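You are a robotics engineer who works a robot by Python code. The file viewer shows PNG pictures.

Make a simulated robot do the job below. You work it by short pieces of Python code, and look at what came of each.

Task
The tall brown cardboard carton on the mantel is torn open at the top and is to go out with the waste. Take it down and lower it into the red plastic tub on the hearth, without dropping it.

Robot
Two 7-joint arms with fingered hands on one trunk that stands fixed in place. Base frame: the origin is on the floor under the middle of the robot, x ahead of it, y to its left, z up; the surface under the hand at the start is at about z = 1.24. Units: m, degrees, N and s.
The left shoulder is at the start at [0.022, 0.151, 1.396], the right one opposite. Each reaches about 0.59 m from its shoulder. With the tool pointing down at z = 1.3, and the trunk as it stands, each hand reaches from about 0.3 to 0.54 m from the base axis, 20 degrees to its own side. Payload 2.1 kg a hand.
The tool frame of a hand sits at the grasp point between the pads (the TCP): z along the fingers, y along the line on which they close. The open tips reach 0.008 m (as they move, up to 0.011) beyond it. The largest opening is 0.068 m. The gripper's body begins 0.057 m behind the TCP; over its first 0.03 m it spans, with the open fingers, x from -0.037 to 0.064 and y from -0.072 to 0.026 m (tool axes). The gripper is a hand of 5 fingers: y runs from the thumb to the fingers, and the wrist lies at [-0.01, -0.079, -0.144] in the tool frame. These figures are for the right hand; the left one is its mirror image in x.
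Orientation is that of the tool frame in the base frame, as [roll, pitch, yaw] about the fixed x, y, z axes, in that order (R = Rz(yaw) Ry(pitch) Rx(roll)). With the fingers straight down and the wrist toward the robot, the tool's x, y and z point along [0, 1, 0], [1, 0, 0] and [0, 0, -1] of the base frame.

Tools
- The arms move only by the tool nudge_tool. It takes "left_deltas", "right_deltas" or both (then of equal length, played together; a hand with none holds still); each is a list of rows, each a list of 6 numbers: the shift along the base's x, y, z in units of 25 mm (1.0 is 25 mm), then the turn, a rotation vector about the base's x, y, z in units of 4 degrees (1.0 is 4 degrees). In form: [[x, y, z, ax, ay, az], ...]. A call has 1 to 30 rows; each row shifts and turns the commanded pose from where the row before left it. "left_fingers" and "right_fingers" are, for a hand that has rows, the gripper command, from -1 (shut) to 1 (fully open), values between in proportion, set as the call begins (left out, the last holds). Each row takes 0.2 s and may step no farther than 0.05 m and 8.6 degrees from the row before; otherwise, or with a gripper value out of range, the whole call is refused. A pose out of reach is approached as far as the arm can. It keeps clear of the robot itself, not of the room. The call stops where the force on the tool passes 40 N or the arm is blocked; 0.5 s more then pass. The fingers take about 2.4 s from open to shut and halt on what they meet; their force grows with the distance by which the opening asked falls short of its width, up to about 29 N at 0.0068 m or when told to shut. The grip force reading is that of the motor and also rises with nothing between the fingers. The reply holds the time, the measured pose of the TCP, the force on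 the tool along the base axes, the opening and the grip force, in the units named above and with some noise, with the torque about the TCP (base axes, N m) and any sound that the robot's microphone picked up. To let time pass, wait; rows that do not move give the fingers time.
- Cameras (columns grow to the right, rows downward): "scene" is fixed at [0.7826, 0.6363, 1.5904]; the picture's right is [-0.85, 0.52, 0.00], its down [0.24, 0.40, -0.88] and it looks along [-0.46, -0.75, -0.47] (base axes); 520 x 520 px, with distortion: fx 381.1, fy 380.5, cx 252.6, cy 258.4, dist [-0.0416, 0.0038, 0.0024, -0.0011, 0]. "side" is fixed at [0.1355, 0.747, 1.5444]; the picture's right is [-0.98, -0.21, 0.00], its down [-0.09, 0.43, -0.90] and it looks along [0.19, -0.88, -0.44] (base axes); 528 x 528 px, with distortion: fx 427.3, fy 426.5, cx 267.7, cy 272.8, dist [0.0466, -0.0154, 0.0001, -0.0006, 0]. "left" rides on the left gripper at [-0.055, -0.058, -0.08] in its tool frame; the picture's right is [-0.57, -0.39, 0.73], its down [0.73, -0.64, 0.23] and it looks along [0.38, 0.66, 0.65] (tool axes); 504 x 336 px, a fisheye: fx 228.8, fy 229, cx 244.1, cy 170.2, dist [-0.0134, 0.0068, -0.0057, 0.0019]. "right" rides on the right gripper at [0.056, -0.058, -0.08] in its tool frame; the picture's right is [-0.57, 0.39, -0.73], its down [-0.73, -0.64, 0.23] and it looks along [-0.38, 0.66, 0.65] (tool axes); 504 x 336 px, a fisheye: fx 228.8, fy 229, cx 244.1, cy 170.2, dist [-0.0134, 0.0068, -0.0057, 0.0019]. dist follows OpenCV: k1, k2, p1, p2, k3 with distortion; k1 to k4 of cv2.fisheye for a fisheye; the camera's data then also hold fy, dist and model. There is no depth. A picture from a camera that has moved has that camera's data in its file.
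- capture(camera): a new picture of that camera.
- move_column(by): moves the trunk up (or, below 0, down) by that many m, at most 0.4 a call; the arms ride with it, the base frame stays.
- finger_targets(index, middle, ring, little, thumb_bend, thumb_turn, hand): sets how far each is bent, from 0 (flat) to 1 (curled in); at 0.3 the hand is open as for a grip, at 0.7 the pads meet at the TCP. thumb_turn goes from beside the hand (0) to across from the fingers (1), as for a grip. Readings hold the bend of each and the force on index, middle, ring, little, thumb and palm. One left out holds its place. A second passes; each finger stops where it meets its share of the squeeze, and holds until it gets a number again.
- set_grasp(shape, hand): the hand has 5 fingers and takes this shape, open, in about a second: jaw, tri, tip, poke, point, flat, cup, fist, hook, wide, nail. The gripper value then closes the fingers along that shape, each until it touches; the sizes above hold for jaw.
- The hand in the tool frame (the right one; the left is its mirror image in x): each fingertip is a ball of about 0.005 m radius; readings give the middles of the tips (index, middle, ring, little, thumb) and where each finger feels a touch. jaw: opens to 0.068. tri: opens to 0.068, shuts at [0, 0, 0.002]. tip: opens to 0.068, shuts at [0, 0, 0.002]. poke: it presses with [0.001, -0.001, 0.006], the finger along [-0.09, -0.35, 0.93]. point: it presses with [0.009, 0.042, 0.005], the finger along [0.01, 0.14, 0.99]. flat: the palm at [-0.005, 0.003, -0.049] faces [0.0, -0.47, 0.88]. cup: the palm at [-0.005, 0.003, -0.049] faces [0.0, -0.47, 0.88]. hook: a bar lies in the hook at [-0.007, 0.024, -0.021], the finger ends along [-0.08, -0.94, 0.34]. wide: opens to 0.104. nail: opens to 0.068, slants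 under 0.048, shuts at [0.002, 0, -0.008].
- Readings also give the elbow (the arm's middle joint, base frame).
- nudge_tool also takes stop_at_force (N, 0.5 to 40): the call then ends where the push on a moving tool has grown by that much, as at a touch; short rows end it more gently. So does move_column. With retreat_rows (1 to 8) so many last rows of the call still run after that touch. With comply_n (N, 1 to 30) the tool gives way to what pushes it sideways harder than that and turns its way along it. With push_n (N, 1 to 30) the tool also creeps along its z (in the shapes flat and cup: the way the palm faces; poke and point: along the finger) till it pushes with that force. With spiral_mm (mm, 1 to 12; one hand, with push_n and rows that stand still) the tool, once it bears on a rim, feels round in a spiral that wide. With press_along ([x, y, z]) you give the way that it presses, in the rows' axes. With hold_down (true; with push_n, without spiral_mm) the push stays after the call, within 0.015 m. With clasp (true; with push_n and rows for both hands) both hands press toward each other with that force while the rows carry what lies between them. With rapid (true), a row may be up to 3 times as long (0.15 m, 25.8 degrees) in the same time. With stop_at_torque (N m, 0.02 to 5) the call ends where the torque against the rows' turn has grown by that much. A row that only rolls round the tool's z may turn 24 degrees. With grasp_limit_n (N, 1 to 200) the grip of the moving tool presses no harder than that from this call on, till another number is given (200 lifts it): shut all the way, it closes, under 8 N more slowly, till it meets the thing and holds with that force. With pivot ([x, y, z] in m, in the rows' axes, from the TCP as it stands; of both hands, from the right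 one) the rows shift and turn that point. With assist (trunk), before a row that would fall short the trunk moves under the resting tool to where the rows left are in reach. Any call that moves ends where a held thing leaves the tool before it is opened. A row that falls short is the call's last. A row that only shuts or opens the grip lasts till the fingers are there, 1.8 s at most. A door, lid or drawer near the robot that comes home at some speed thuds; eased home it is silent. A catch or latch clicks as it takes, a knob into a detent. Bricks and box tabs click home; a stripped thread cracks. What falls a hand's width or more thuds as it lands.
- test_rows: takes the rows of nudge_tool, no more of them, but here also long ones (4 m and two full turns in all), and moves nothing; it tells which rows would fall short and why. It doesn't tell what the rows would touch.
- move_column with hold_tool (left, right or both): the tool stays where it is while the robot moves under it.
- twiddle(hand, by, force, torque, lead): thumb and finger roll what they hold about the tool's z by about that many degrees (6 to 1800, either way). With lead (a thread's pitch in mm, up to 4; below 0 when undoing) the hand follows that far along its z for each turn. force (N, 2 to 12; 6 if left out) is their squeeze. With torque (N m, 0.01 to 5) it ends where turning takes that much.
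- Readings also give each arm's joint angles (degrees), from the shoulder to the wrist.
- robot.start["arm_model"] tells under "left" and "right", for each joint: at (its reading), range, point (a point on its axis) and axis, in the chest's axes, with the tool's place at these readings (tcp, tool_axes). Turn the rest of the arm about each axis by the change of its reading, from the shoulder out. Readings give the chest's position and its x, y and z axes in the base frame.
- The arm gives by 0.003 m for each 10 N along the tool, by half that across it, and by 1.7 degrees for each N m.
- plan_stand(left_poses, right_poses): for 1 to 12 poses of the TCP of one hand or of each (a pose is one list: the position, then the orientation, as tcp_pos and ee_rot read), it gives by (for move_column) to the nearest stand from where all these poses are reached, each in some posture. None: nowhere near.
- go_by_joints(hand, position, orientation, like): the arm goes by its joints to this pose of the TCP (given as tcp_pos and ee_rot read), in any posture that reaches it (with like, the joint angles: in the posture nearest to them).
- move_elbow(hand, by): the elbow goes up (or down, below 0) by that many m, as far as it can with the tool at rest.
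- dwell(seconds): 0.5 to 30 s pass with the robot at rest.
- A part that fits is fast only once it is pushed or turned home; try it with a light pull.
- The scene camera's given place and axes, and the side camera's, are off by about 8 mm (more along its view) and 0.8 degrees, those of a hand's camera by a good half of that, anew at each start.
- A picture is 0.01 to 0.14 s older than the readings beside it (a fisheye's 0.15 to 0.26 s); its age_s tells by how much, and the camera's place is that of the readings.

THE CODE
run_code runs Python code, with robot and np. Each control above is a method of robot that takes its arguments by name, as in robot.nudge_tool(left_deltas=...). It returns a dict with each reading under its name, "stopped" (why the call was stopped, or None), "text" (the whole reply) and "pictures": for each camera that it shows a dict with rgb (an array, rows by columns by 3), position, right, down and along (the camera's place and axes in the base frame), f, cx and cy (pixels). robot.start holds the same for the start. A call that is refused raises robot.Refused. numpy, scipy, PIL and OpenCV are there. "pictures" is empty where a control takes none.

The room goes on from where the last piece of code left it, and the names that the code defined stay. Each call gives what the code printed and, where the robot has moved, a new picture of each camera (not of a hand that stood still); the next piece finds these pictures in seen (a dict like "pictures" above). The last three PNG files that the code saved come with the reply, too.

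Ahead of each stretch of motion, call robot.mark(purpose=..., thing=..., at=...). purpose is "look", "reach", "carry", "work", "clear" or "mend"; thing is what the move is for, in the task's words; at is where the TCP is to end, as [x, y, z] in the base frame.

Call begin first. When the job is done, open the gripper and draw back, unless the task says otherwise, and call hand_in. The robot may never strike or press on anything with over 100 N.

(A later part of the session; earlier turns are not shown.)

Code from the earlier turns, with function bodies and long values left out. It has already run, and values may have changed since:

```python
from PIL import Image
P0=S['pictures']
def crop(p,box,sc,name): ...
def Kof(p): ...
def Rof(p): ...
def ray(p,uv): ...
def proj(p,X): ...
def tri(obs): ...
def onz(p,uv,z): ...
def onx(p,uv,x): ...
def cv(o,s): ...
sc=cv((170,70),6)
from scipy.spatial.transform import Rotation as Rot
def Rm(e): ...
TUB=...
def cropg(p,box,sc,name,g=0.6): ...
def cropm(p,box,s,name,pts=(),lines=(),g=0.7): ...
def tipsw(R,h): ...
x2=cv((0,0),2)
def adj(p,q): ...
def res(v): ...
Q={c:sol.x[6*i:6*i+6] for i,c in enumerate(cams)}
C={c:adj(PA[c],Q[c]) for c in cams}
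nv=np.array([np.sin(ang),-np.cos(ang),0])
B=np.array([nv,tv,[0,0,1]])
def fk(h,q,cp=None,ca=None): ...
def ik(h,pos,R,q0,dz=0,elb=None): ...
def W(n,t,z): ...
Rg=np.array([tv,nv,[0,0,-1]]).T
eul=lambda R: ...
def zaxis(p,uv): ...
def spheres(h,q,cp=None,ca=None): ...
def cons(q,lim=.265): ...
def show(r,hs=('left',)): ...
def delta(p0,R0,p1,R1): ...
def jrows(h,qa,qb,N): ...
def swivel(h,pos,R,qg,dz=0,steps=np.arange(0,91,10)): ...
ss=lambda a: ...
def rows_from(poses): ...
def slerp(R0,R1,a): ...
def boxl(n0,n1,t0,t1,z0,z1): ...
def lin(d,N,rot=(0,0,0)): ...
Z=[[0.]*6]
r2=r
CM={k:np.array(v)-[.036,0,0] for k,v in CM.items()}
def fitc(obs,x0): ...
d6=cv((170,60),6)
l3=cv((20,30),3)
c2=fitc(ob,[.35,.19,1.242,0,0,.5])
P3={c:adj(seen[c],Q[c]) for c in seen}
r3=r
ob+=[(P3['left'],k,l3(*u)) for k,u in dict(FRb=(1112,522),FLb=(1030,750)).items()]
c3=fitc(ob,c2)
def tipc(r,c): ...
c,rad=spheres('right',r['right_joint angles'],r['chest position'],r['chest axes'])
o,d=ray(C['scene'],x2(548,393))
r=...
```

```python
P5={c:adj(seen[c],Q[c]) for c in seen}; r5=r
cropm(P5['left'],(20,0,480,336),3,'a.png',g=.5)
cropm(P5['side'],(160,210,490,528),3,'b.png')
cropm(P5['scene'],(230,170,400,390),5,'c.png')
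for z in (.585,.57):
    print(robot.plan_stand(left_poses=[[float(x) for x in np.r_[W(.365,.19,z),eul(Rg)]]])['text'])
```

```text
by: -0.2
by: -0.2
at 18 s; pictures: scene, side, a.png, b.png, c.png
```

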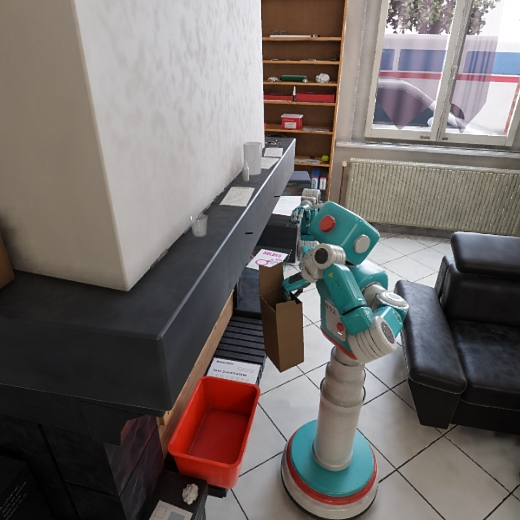

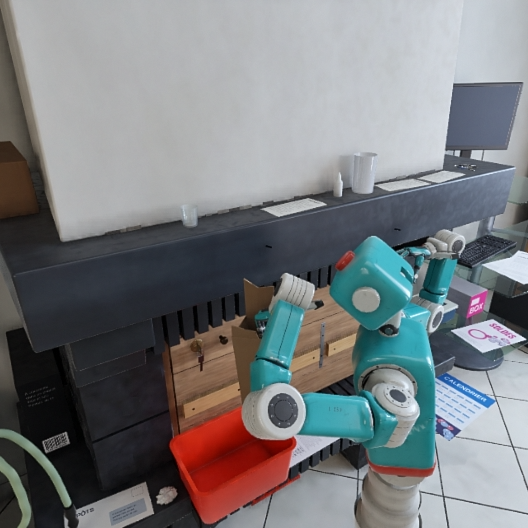

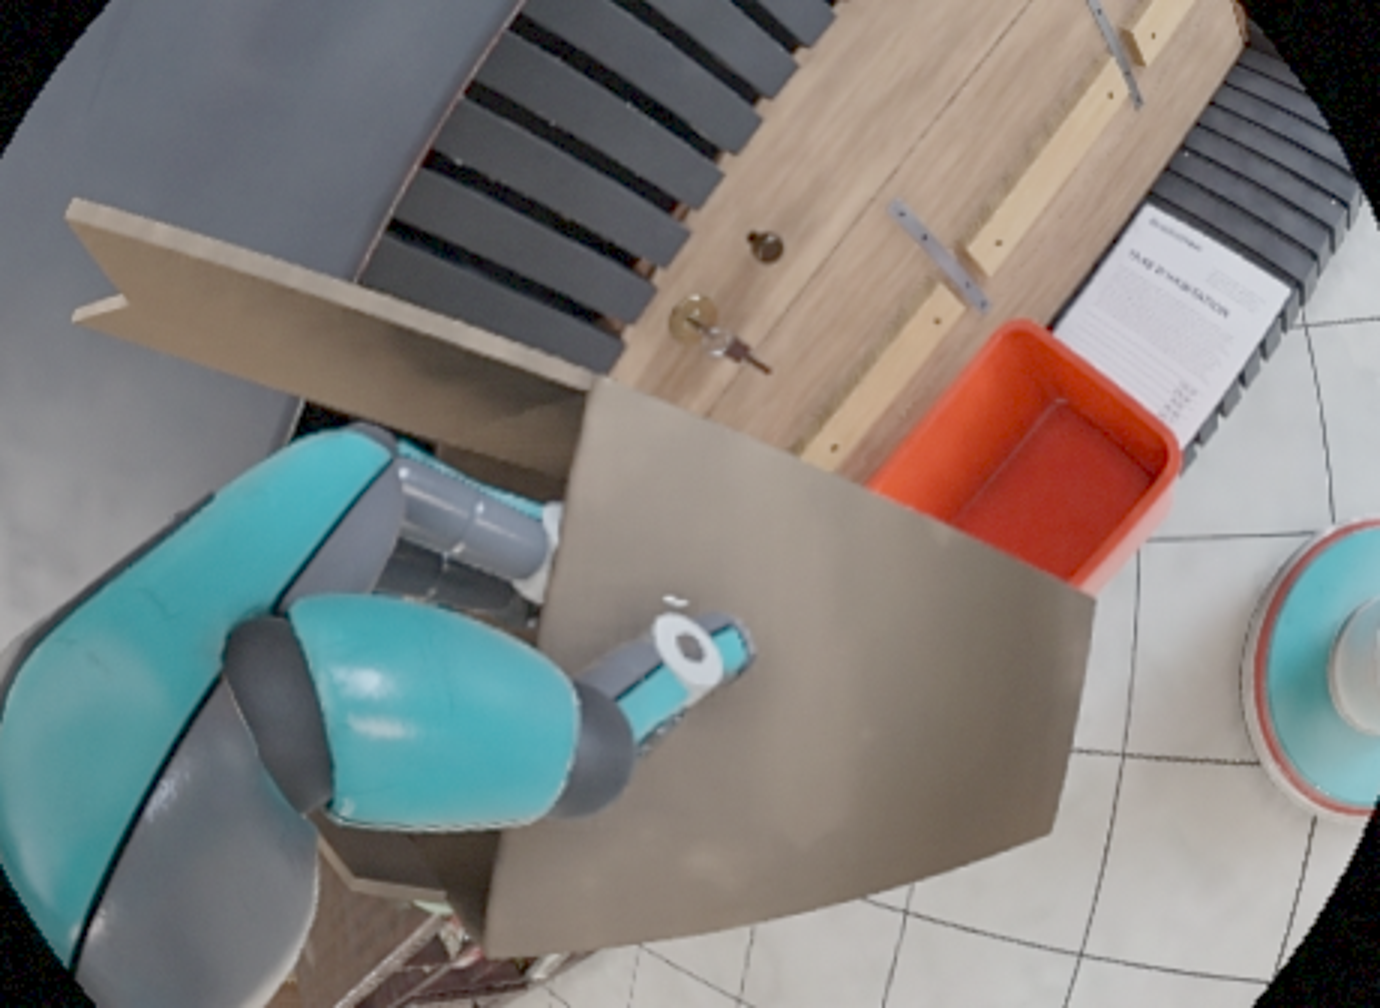

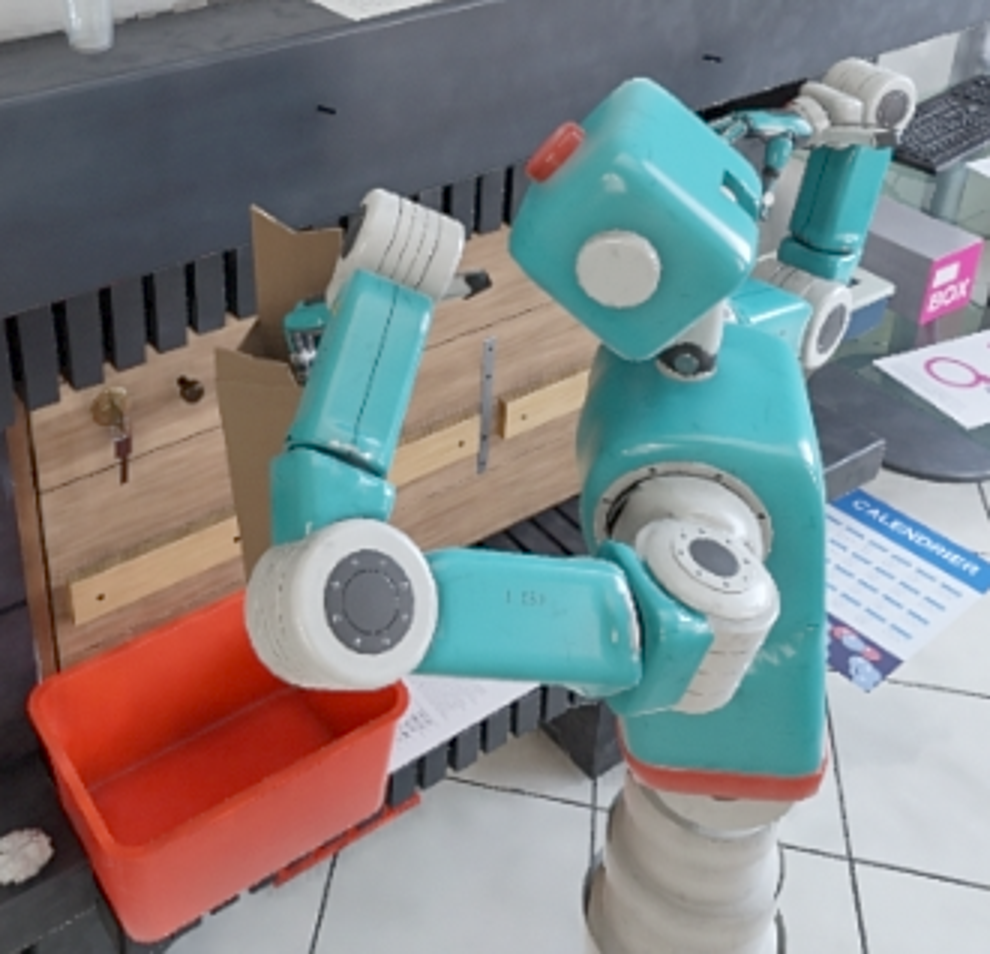

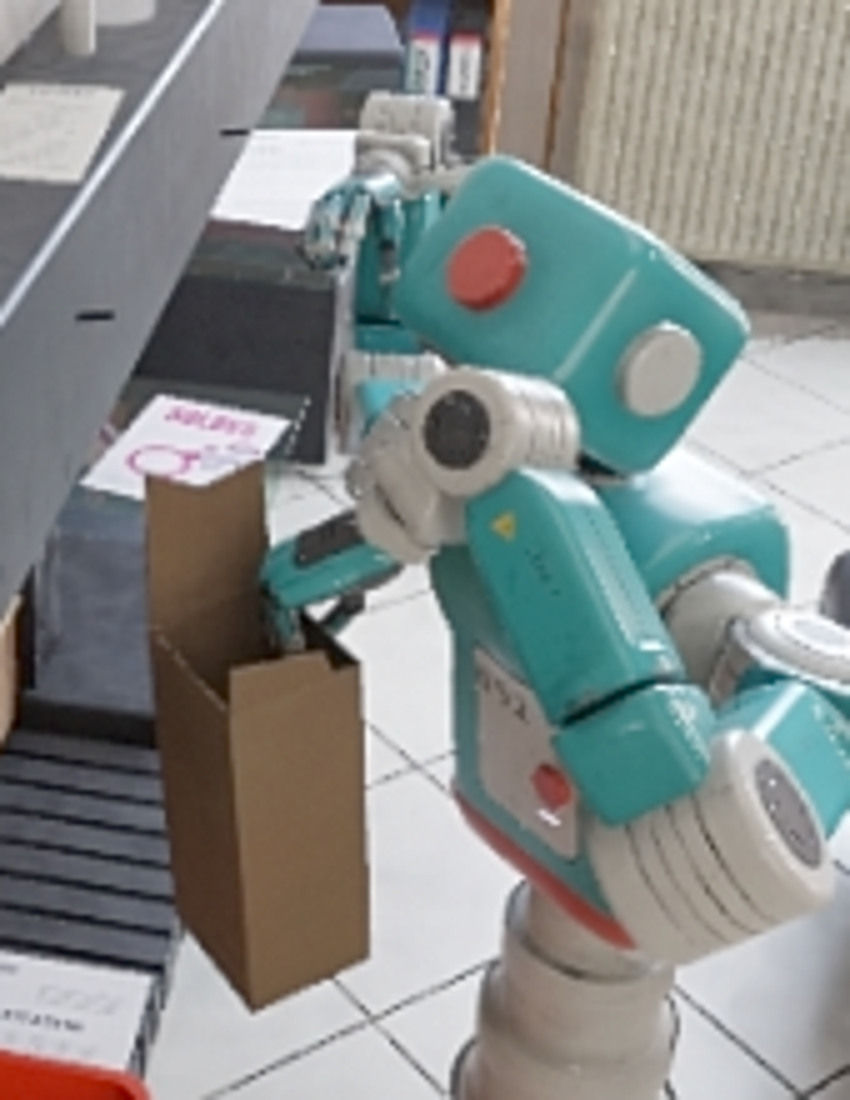

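```python
s5=cv((230,170),5); d3=cv((160,210),3); l5=cv((20,0),3)
ob=[(P5['side'],k,d3(*u)) for k,u in dict(LB=(215,349),RB=(251,204),RF=(342,228)).items()]
ob+=[(P5['scene'],k,s5(*u)) for k,u in dict(FLt=(360,660),FLb=(370,956),BLb=(254,1013),LB=(229,669),RB=(146,474),RF=(264,461),BRt=(150,628),BRb=(176,908)).items()]
ob+=[(P5['left'],k,l5(*u)) for k,u in dict(FRb=(1097,598),FLb=(1051,832)).items()]
c5=fitc(ob,c3+[-.14,.05,-.4,0,0,0]); print(tipc(r5,c5))
for nm,a,b in [('knob',(191,390),(768,248)),('keyend',(124,482),(772,372)),('slat',(175,345),(688,236))]:
    X_,e=tri([(P5['side'],d3(*a)),(P5['left'],l5(*b))]); print(nm,B@X_,e)
for nm,o in [('botBR',(1062,402)),('BR',(1017,319)),('FR',(1181,452)),('paperFR',(1289,289)),('paperBR',(1148,203))]:
    X_,e=tri([(C[c],u) for c,u in TUB[nm].items()]+[(P5['left'],l5(*o))]); print(nm,B@X_,e)
X_,e=tri([(P5['side'],d3(721,60)),(P5['scene'],s5(250,131))]); print('nail2',B@X_,e)
print(robot.test_rows(left_deltas=lin((.05,-.01,-.19),1)+lin((.13,-.02,-.05),1)+lin((0,0,-.15),1)+lin((0,0,-.02),1)*4)['text'])
```

```text
bottom centre ntz [0.1911 0.234  0.8684] euler [-0.1219  5.9959 39.5967] rms 0.4395349391838379
   FLt [0.153  0.2563 1.069 ]
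   FRt [0.2053 0.1931 1.0692]
   BLt [0.2082 0.302  1.0615]
   BRt [0.2605 0.2388 1.0616]
   FLb [0.1374 0.2428 0.8721]
   FRb [0.1896 0.1796 0.8722]
   BLb [0.1925 0.2885 0.8645]
   BRb [0.2448 0.2253 0.8647]
   RB [0.2637 0.2417 1.1507]
   RF [0.2135 0.2001 1.1424]
   LB [0.2086 0.3024 1.086 ]
[[-0.0307 -0.0124  0.1641]
 [-0.0283  0.0005  0.1659]
 [-0.029   0.0132  0.1696]
 [-0.0156  0.0162  0.1755]
 [-0.036  -0.0091  0.1671]]
knob [0.5382 0.162  0.8048] [1.7, 1.7]
keyend [0.5362 0.2412 0.727 ] [1.5, 1.5]
slat [0.5178 0.1862 0.8778] [1.4, 1.4]
botBR [0.4727 0.0834 0.4156] [2.6, 0.9, 1.7]
BR [0.4981 0.0673 0.5543] [3.3, 6.0, 4.8]
FR [0.2919 0.0654 0.5525] [1.3, 2.0, 4.6, 1.6, 1.5]
paperFR [ 0.3394 -0.1876  0.4053] [1.7, 1.1, 2.7]
paperBR [ 0.5459 -0.1858  0.4043] [1.2, 2.2, 2.4]
nail2 [ 0.2977 -0.2662  1.144 ] [0.8, 0.8]
left hand would fall short: row 5, 6, 7 (row 5: joint 2 at its end (1 is at the shoulder); short by 0.01 m and 0.0 degrees; the last pose is in reach with the trunk moved by -0.1 m; with assist the robot looks for a place from which the rows are in reach)
left fingertips at the last pose, as now bent (base frame): [[0.394, -0.128, 0.565], [0.396, -0.116, 0.567], [0.398, -0.103, 0.571], [0.411, -0.101, 0.576], [0.388, -0.125, 0.568]]
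at 18 s; pictures: scene, side
```

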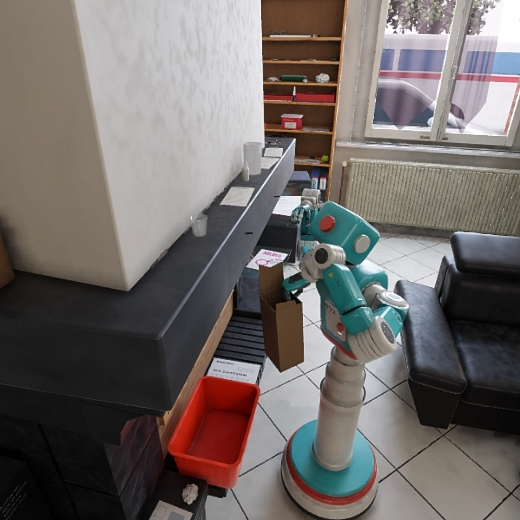

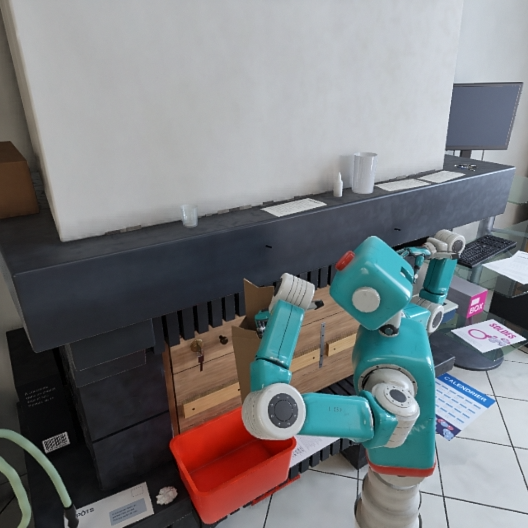

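```python
a0=B@r5['left_tcp_pos']; goal=np.array([.370,.205,.69]); N=18
Rt=Rot.from_rotvec(np.radians(W(3.8,-4.6,0))).as_matrix()@Rg
LP=[]
for a in ss(np.linspace(0,1,N+1)):
    z=a0[2]+(goal[2]-a0[2])*a; s_=ss((1.0-z)/.26)
    LP.append((W(*(a0[:2]+(goal[:2]-a0[:2])*s_),z),slerp(Rg,Rt,s_)))
lr=rows_from(LP); print(max(np.linalg.norm(x[:3]) for x in lr)*.025)
t=robot.test_rows(left_deltas=lr); print(t['text'])
if t['text'].startswith('every row'):
    robot.mark(purpose='carry',thing='tall brown cardboard carton into the red plastic tub',at=[float(x) for x in W(*goal)])
    r=robot.nudge_tool(left_deltas=lr); show(r,('left','right')); print(r['left_fingertips'],r['left_bend'])
```

```text
0.0422443957388123
every row is in reach
left fingertips at the last pose, as now bent (base frame): [[0.408, -0.123, 0.688], [0.411, -0.111, 0.69], [0.412, -0.099, 0.694], [0.425, -0.096, 0.7], [0.402, -0.12, 0.69]]
t 22.6 stopped None chest [0.0351, -0.0028, 0.9968] [0.9891, 0.0003, -0.1475]
left tcp [0.4075, -0.1161, 0.6911] ntz [0.371  0.2047 0.6911] rot [175.7, -3.8, 45.3] F [-0.2, 0.0, -1.0] T [0.02, 0.02, 0.03] w 0.0 g 28.9
   q [67.1, -2.5, -86.9, 60.0, 36.3, -42.0, 31.4] elbow ntz [0.0893 0.2522 0.885 ] ff [20.9, 2.3, 1.4, 0.1, 24.8, 0.1]
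right tcp [0.0157, -0.2683, 1.0731] ntz [ 0.2001 -0.1794  1.0731] rot [139.2, -23.0, 120.9] F [0.2, 0.1, -0.5] T [0.01, 0.0, -0.02] w 0.0678 g 0.1
   q [136.9, 130.4, -29.5, 103.8, 159.2, -111.1, 21.0] elbow ntz [ 0.1827 -0.2729  0.9269] ff [0.0, 0.0, 0.1, 0.0, 0.0, 0.1]
[[-0.0051, 0.005, 0.0024], [0.0071, -0.0021, -0.0004], [0.0153, -0.0104, -0.0043], [0.0272, -0.0007, -0.0075], [-0.0073, -0.0007, 0.0002]] [0.67, 0.73, 0.77, 0.72, 0.7, 0.93]
at 23 s; pictures: scene, left, side
```

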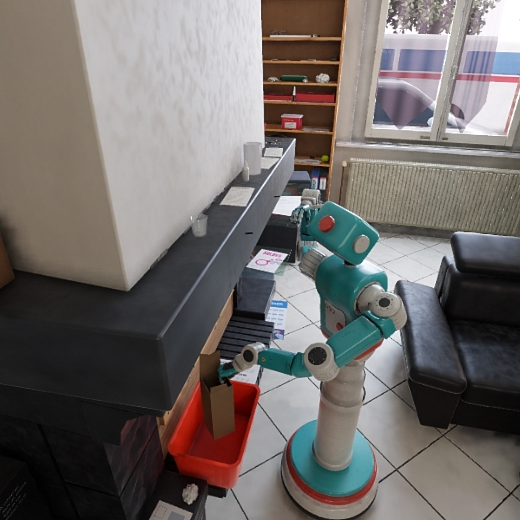

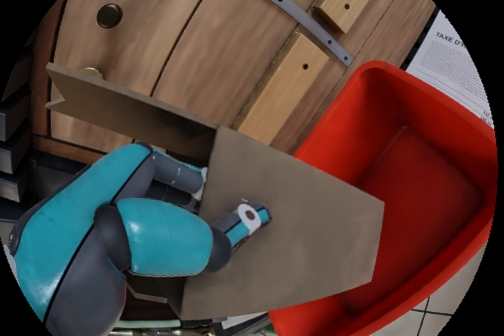

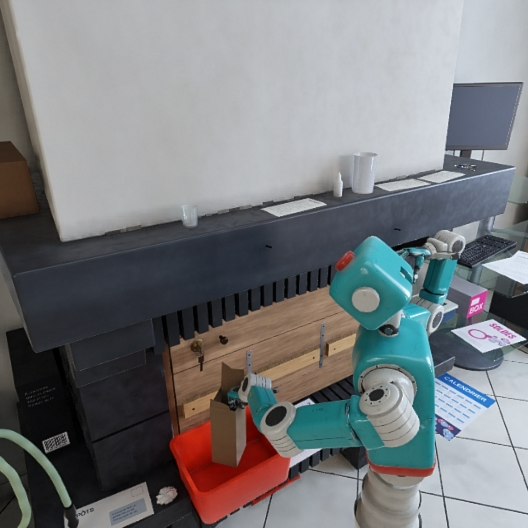

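```python
P6={c:adj(seen[c],Q[c]) for c in seen}; r6=r
def carried(c,ra,rb):
    Ra,Rb=Rm(ra['left_ee_rot']),Rm(rb['left_ee_rot']); D=Rb@Ra.T
    p=np.array(rb['left_tcp_pos'])+D@(B.T@c[:3]-ra['left_tcp_pos']); R=B@D@B.T@Rot.from_rotvec(c[3:]).as_matrix()
    return np.r_[B@p,Rot.from_matrix(R).as_rotvec()]
def cpts(c): return [B.T@(c[:3]+Rot.from_rotvec(c[3:]).apply(v)) for v in CM.values()]
c6=carried(c5,r5,r6); print(c6[:3],eul(Rot.from_rotvec(c6[3:]).as_matrix()))
X_,e=tri([(C[c],u) for c,u in TUB['botBR'].items()]+[(P5['left'],l5(1062,402)),(P6['left'],(405.5,127))]); print(B@X_,e)
for u in [(405.5,127),(486,196),(357,309)]: print(B@onz(P6['left'],u,.411))
cropm(P6['left'],(20,0,504,336),3,'a.png',cpts(c6),g=.5)
cropm(P6['side'],(160,340,330,528),5,'b.png',cpts(c6))
cropm(P6['scene'],(150,330,300,500),6,'c.png',cpts(c6))
```

```text
[0.3916 0.2294 0.5247] [ 0.2473 -0.0048 39.4815]
[0.4732 0.0843 0.4166] [3.2, 0.7, 1.7, 2.9]
[0.4787 0.0845 0.411 ]
[0.3122 0.0798 0.411 ]
[0.3206 0.3311 0.411 ]
at 23 s; pictures: a.png, b.png, c.png
```

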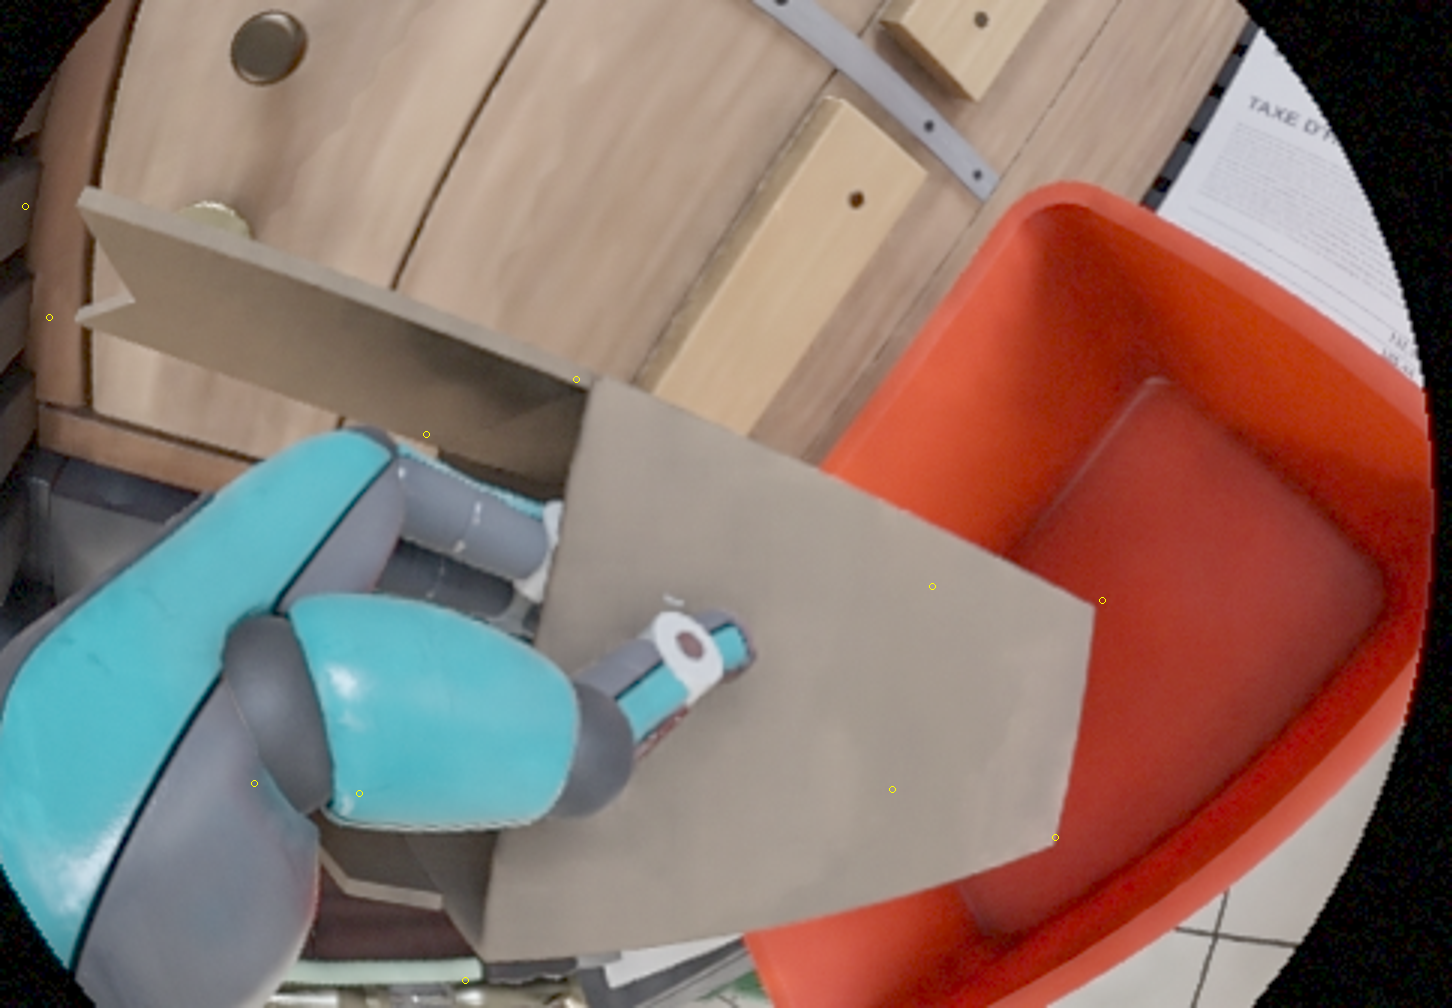

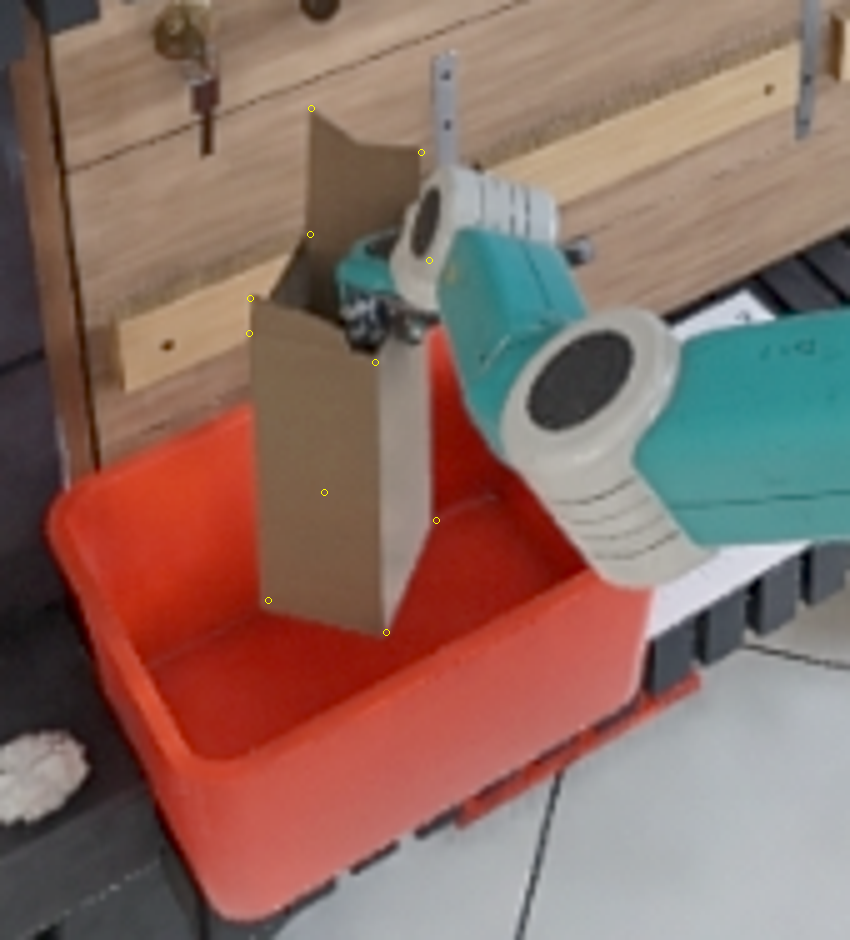

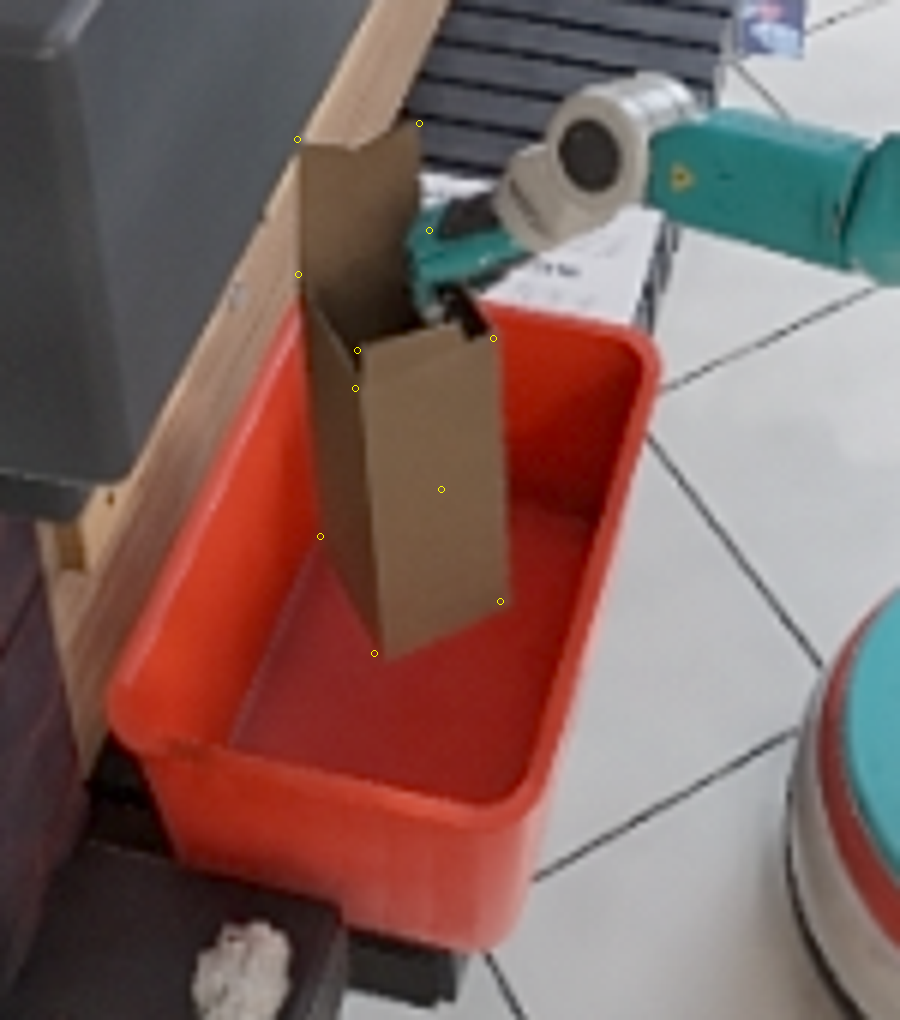

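```python
robot.mark(purpose='carry',thing='tall brown cardboard carton into the red plastic tub',at=[0.407,-0.116,0.579])
r=robot.move_column(by=-0.085); show(r,('left','right'))
if r['stopped'] is None and r['left_finger forces'][4]>10:
    rows=[[0,0,-.16,0,0,0]]*3+[[0,0,-.1,0,0,0]]*11
    r=robot.nudge_tool(left_deltas=rows,stop_at_force=2.5); show(r,('left','right'))
print(r['text'])
```

```text
t 24.2 stopped None chest [0.0489, -0.0024, 0.9118] [0.9784, 0.0005, -0.2067]
left tcp [0.4067, -0.1162, 0.6051] ntz [0.3705 0.204  0.6051] rot [175.4, -3.7, 45.4] F [0.4, 0.3, 0.3] T [0.03, 0.02, -0.02] w 0.0 g 28.7
   q [51.9, -5.5, -58.2, 67.1, 18.7, -53.8, 12.4] elbow ntz [0.0761 0.2281 0.7526] ff [21.7, 1.3, 1.6, 0.0, 24.6, 0.0]
right tcp [0.0164, -0.2686, 0.9896] ntz [ 0.2009 -0.1791  0.9896] rot [139.1, -22.8, 120.9] F [0.1, -0.1, 0.0] T [-0.01, 0.0, 0.01] w 0.0678 g 0.1
   q [139.6, 129.0, -25.4, 101.0, 160.1, -114.1, 24.1] elbow ntz [ 0.1979 -0.2657  0.8435] ff [0.0, 0.1, 0.0, 0.1, 0.0, 0.1]
t 27.8 stopped stopped in row 14 (left hand): the force on the tool changed by as much as was asked; the commanded pose now lies on the row's line, as far along as the tool got chest [0.049, -0.0024, 0.9118] [0.9784, 0.0004, -0.2068]
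left tcp [0.4079, -0.116, 0.5681] ntz [0.3712 0.205  0.5681] rot [175.4, -3.6, 45.4] F [-0.3, 1.1, 0.7] T [-0.02, 0.02, -0.02] w 0.0 g 28.9
   q [63.8, -4.2, -86.4, 55.1, 29.3, -37.1, 32.2] elbow ntz [0.0881 0.2457 0.7738] ff [20.7, 1.5, 1.7, 0.1, 23.9, 0.0]
right tcp [0.0168, -0.2687, 0.9891] ntz [ 0.2012 -0.1789  0.9891] rot [139.2, -22.9, 120.8] F [-0.1, 0.2, -0.3] T [0.03, 0.0, 0.03] w 0.0678 g 0.1
   q [139.7, 129.0, -25.5, 101.0, 160.1, -114.1, 24.0] elbow ntz [ 0.1971 -0.2684  0.8438] ff [0.0, 0.0, 0.0, 0.1, 0.0, 0.1]
time_s: 27.8
left_tcp_pos: [0.4079, -0.116, 0.5681]
left_ee_rot: [175.4, -3.6, 45.4]
left_force: [-0.3, 1.1, 0.7]
left_torque: [-0.02, 0.02, -0.02]
left_width: 0.0
left_grip_force: 28.9
left_shape: jaw
left_bend: [0.66, 0.73, 0.77, 0.72, 0.71, 0.93]
left_finger forces: [20.7, 1.5, 1.7, 0.1, 23.9, 0.0]
left_fingertips: [[-0.0046, 0.0056, 0.0036], [0.0064, -0.0018, 0.0022], [0.0153, -0.0104, -0.0043], [0.0272, -0.0007, -0.0075], [-0.0072, 0.0005, 0.0002]]
left_touch: [[-0.0048, 0.0044, 0.0034], [0.0044, -0.004, 0.0006], [0.0133, -0.0114, -0.0048], -, [-0.0063, 0.0009, -0.0001]]
left_joint angles: [63.8, -4.2, -86.4, 55.1, 29.3, -37.1, 32.2]
left_elbow: [0.2356, 0.1123, 0.7738]
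right_tcp_pos: [0.0168, -0.2687, 0.9891]
right_ee_rot: [139.2, -22.9, 120.8]
right_force: [-0.1, 0.2, -0.3]
right_torque: [0.03, 0.0, 0.03]
right_width: 0.0678
right_grip_force: 0.1
right_shape: jaw
right_bend: [0.3, 0.3, 0.3, 0.3, 0.3, 0.97]
right_finger forces: [0.0, 0.0, 0.0, 0.1, 0.0, 0.1]
right_fingertips: [[0.004, 0.038, 0.0013], [-0.0072, 0.0382, 0.0037], [-0.0184, 0.0391, -0.0001], [-0.0282, 0.0368, -0.0131], [-0.0001, -0.039, 0.0017]]
right_joint angles: [139.7, 129.0, -25.5, 101.0, 160.1, -114.1, 24.0]
right_elbow: [-0.0492, -0.3293, 0.8438]
left joints allow a turn about the tool's z of: [10.0, -50.0]
trunk travel left (down, up): [-0.15, 0.753]
chest position: [0.049, -0.0024, 0.9118]
chest axes: [[0.9784, 0.0004, -0.2068], [0.0, 1.0, 0.0022], [0.2068, -0.0021, 0.9784]]
stopped in row 14 (left hand): the force on the tool changed by as much as was asked; the commanded pose now lies on the row's line, as far along as the tool got
at 28 s; pictures: scene, right, left, side
```

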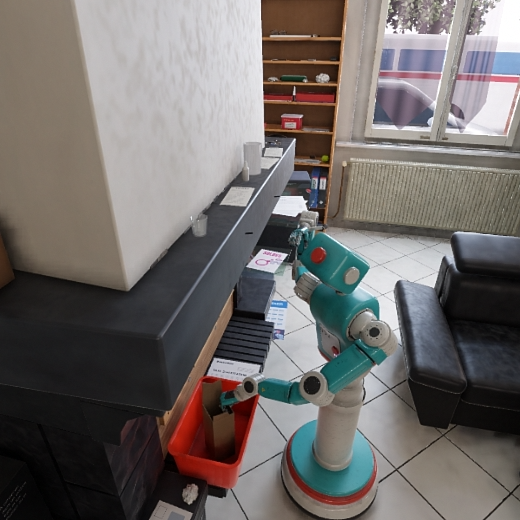

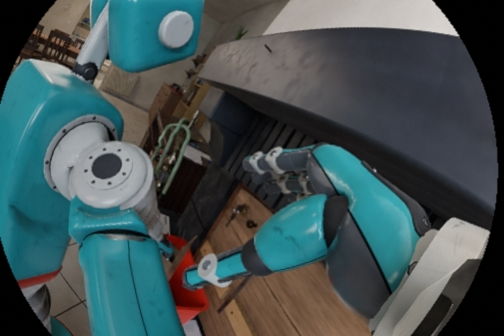

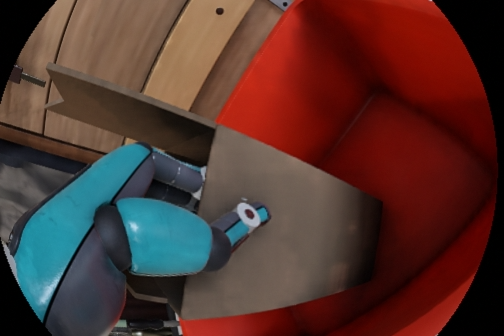

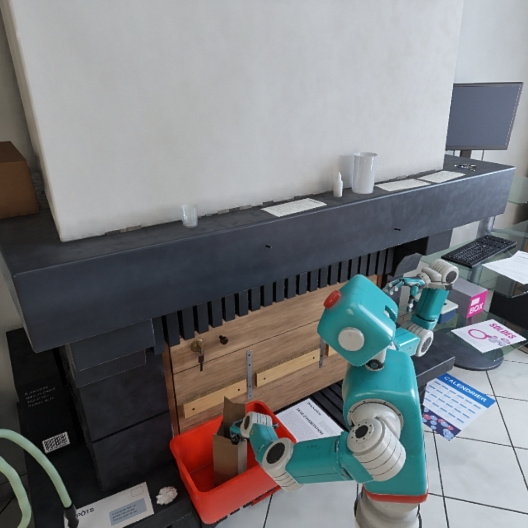

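```python
r7=r
robot.mark(purpose='clear',thing='tall brown cardboard carton',at=[float(x) for x in W(.369,.208,.638)])
N=8; a=np.linspace(0,1,N+1); zz=.07*ss(a); yy=15*ss(a/.6); tt=ss(a/.5)
up=[[float(x) for x in np.r_[W(-.002*(tt[i+1]-tt[i]),.003*(tt[i+1]-tt[i]),zz[i+1]-zz[i])/.025,0,0,(yy[i+1]-yy[i])/4]] for i in range(N)]
t=robot.test_rows(left_deltas=up+lin((-.11,.02,.07),1)); print(t['text'])
r=robot.nudge_tool(left_deltas=Z,left_fingers=-0.45); show(r); print(r['left_fingertips'],r.get('left_touch'))
if t['text'].startswith('every row') and max(r['left_finger forces'])<.5 and r['left_width']>.012:
    r=robot.nudge_tool(left_deltas=up); show(r)
print(r['text'][-300:])
```

```text
every row is in reach
left fingertips at the last pose, as now bent (base frame): [[0.347, -0.027, 0.704], [0.346, -0.014, 0.707], [0.343, -0.002, 0.713], [0.355, 0.003, 0.717], [0.34, -0.027, 0.707]]
t 29.3 stopped None chest [0.0491, -0.0024, 0.9118] [0.9784, 0.0005, -0.2069]
left tcp [0.4082, -0.1162, 0.5681] ntz [0.3716 0.2051 0.5681] rot [175.4, -3.7, 45.4] F [0.4, -0.7, 0.4] T [0.01, -0.02, 0.02] w 0.0198 g 0.1
   q [63.8, -4.3, -86.3, 54.8, 29.4, -37.0, 32.1] elbow ntz [0.0906 0.2464 0.7752] ff [0.0, 0.0, 0.1, 0.0, 0.0, 0.0]
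[[-0.004, 0.0141, 0.0022], [0.0067, 0.0138, 0.0017], [0.0182, 0.0145, 0.0004], [0.0273, 0.0158, -0.008], [-0.0003, -0.0148, 0.0023]] None
t 31.2 stopped None chest [0.049, -0.0024, 0.9121] [0.9784, 0.0005, -0.2066]
left tcp [0.4077, -0.113, 0.6376] ntz [0.369  0.207  0.6376] rot [175.4, -3.7, 60.0] F [-0.4, -0.6, 0.4] T [-0.03, -0.01, 0.0] w 0.0198 g 0.2
   q [70.8, -0.7, -84.1, 75.1, 23.8, -62.0, 53.1] elbow ntz [0.0954 0.2654 0.7968] ff [0.0, 0.0, 0.0, 0.0, 0.1, 0.0]
1.1, 160.1, -114.1, 24.0]
right_elbow: [-0.0492, -0.3293, 0.8438]
left joints allow a turn about the tool's z of: [70.0, -50.0]
trunk travel left (down, up): [-0.15, 0.753]
chest position: [0.049, -0.0024, 0.9121]
chest axes: [[0.9784, 0.0005, -0.2066], [0.0, 1.0, 0.0022], [0.2066, -0.0022, 0.9784]]
at 31 s; pictures: scene, left, side
```

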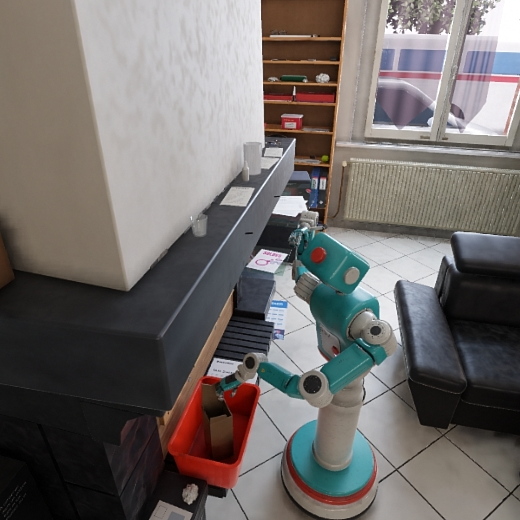

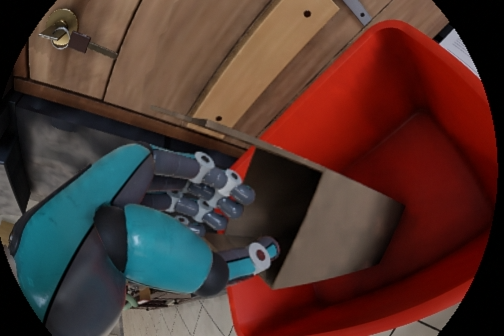

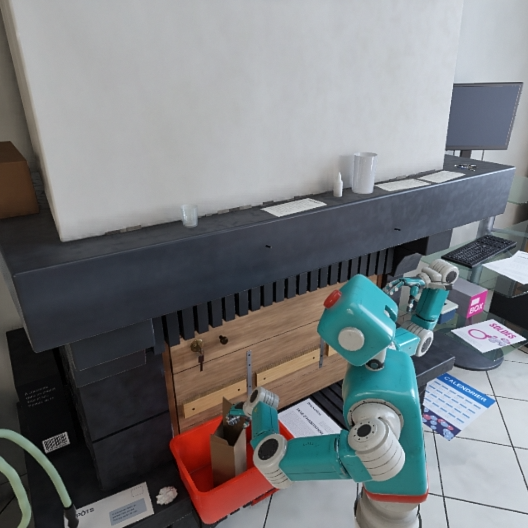

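```python
rows=lin((-.125,.025,.08),9)
t=robot.test_rows(left_deltas=rows); print(t['text'])
if t['text'].startswith('every row'):
    robot.mark(purpose='clear',thing='tall brown cardboard carton',at=[float(x) for x in W(.244,.232,.718)])
    r=robot.nudge_tool(left_deltas=rows,left_fingers=1); show(r,('left','right'))
E={c:robot.capture(camera=c)['pictures'][c] for c in ('scene','side','left')}
for c,nm in (('scene','a.png'),('side','b.png')):
    im=np.hstack([P0[c]['rgb'][110:,130:400],E[c]['rgb'][110:,130:400]])
    Image.fromarray(im).resize((im.shape[1]*5//2,im.shape[0]*5//2),Image.BICUBIC).save(nm)
cropg(E['left'],(0,0,504,336),2,'c.png')
```

```text
every row is in reach
left fingertips at the last pose, as now bent (base frame): [[0.347, -0.017, 0.716], [0.353, -0.008, 0.717], [0.358, 0.002, 0.72], [0.363, 0.01, 0.728], [0.324, 0.001, 0.714]]
t 33.5 stopped None chest [0.0478, -0.0011, 0.9103] [0.9784, 0.0003, -0.2066]
left tcp [0.3367, -0.0068, 0.7177] ntz [0.2438 0.2324 0.7177] rot [175.5, -3.7, 60.0] F [0.0, 0.4, -0.5] T [0.0, -0.01, 0.01] w 0.0627 g 0.1
   q [74.0, 30.5, -77.5, 129.2, 31.5, -85.6, 59.5] elbow ntz [0.0028 0.3451 0.8203] ff [0.1, 0.0, 0.0, 0.1, 0.0, 0.0]
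right tcp [0.0168, -0.2686, 0.9891] ntz [ 0.2011 -0.1788  0.9891] rot [139.2, -22.9, 120.9] F [0.0, -0.2, 0.2] T [0.0, 0.02, -0.01] w 0.0678 g 0.0
   q [139.9, 129.0, -25.7, 100.9, 159.9, -114.2, 23.9] elbow ntz [ 0.1971 -0.2684  0.8438] ff [0.0, 0.0, 0.1, 0.0, 0.0, 0.0]
at 34 s; pictures: scene, left, side, a.png, b.png, c.png
```

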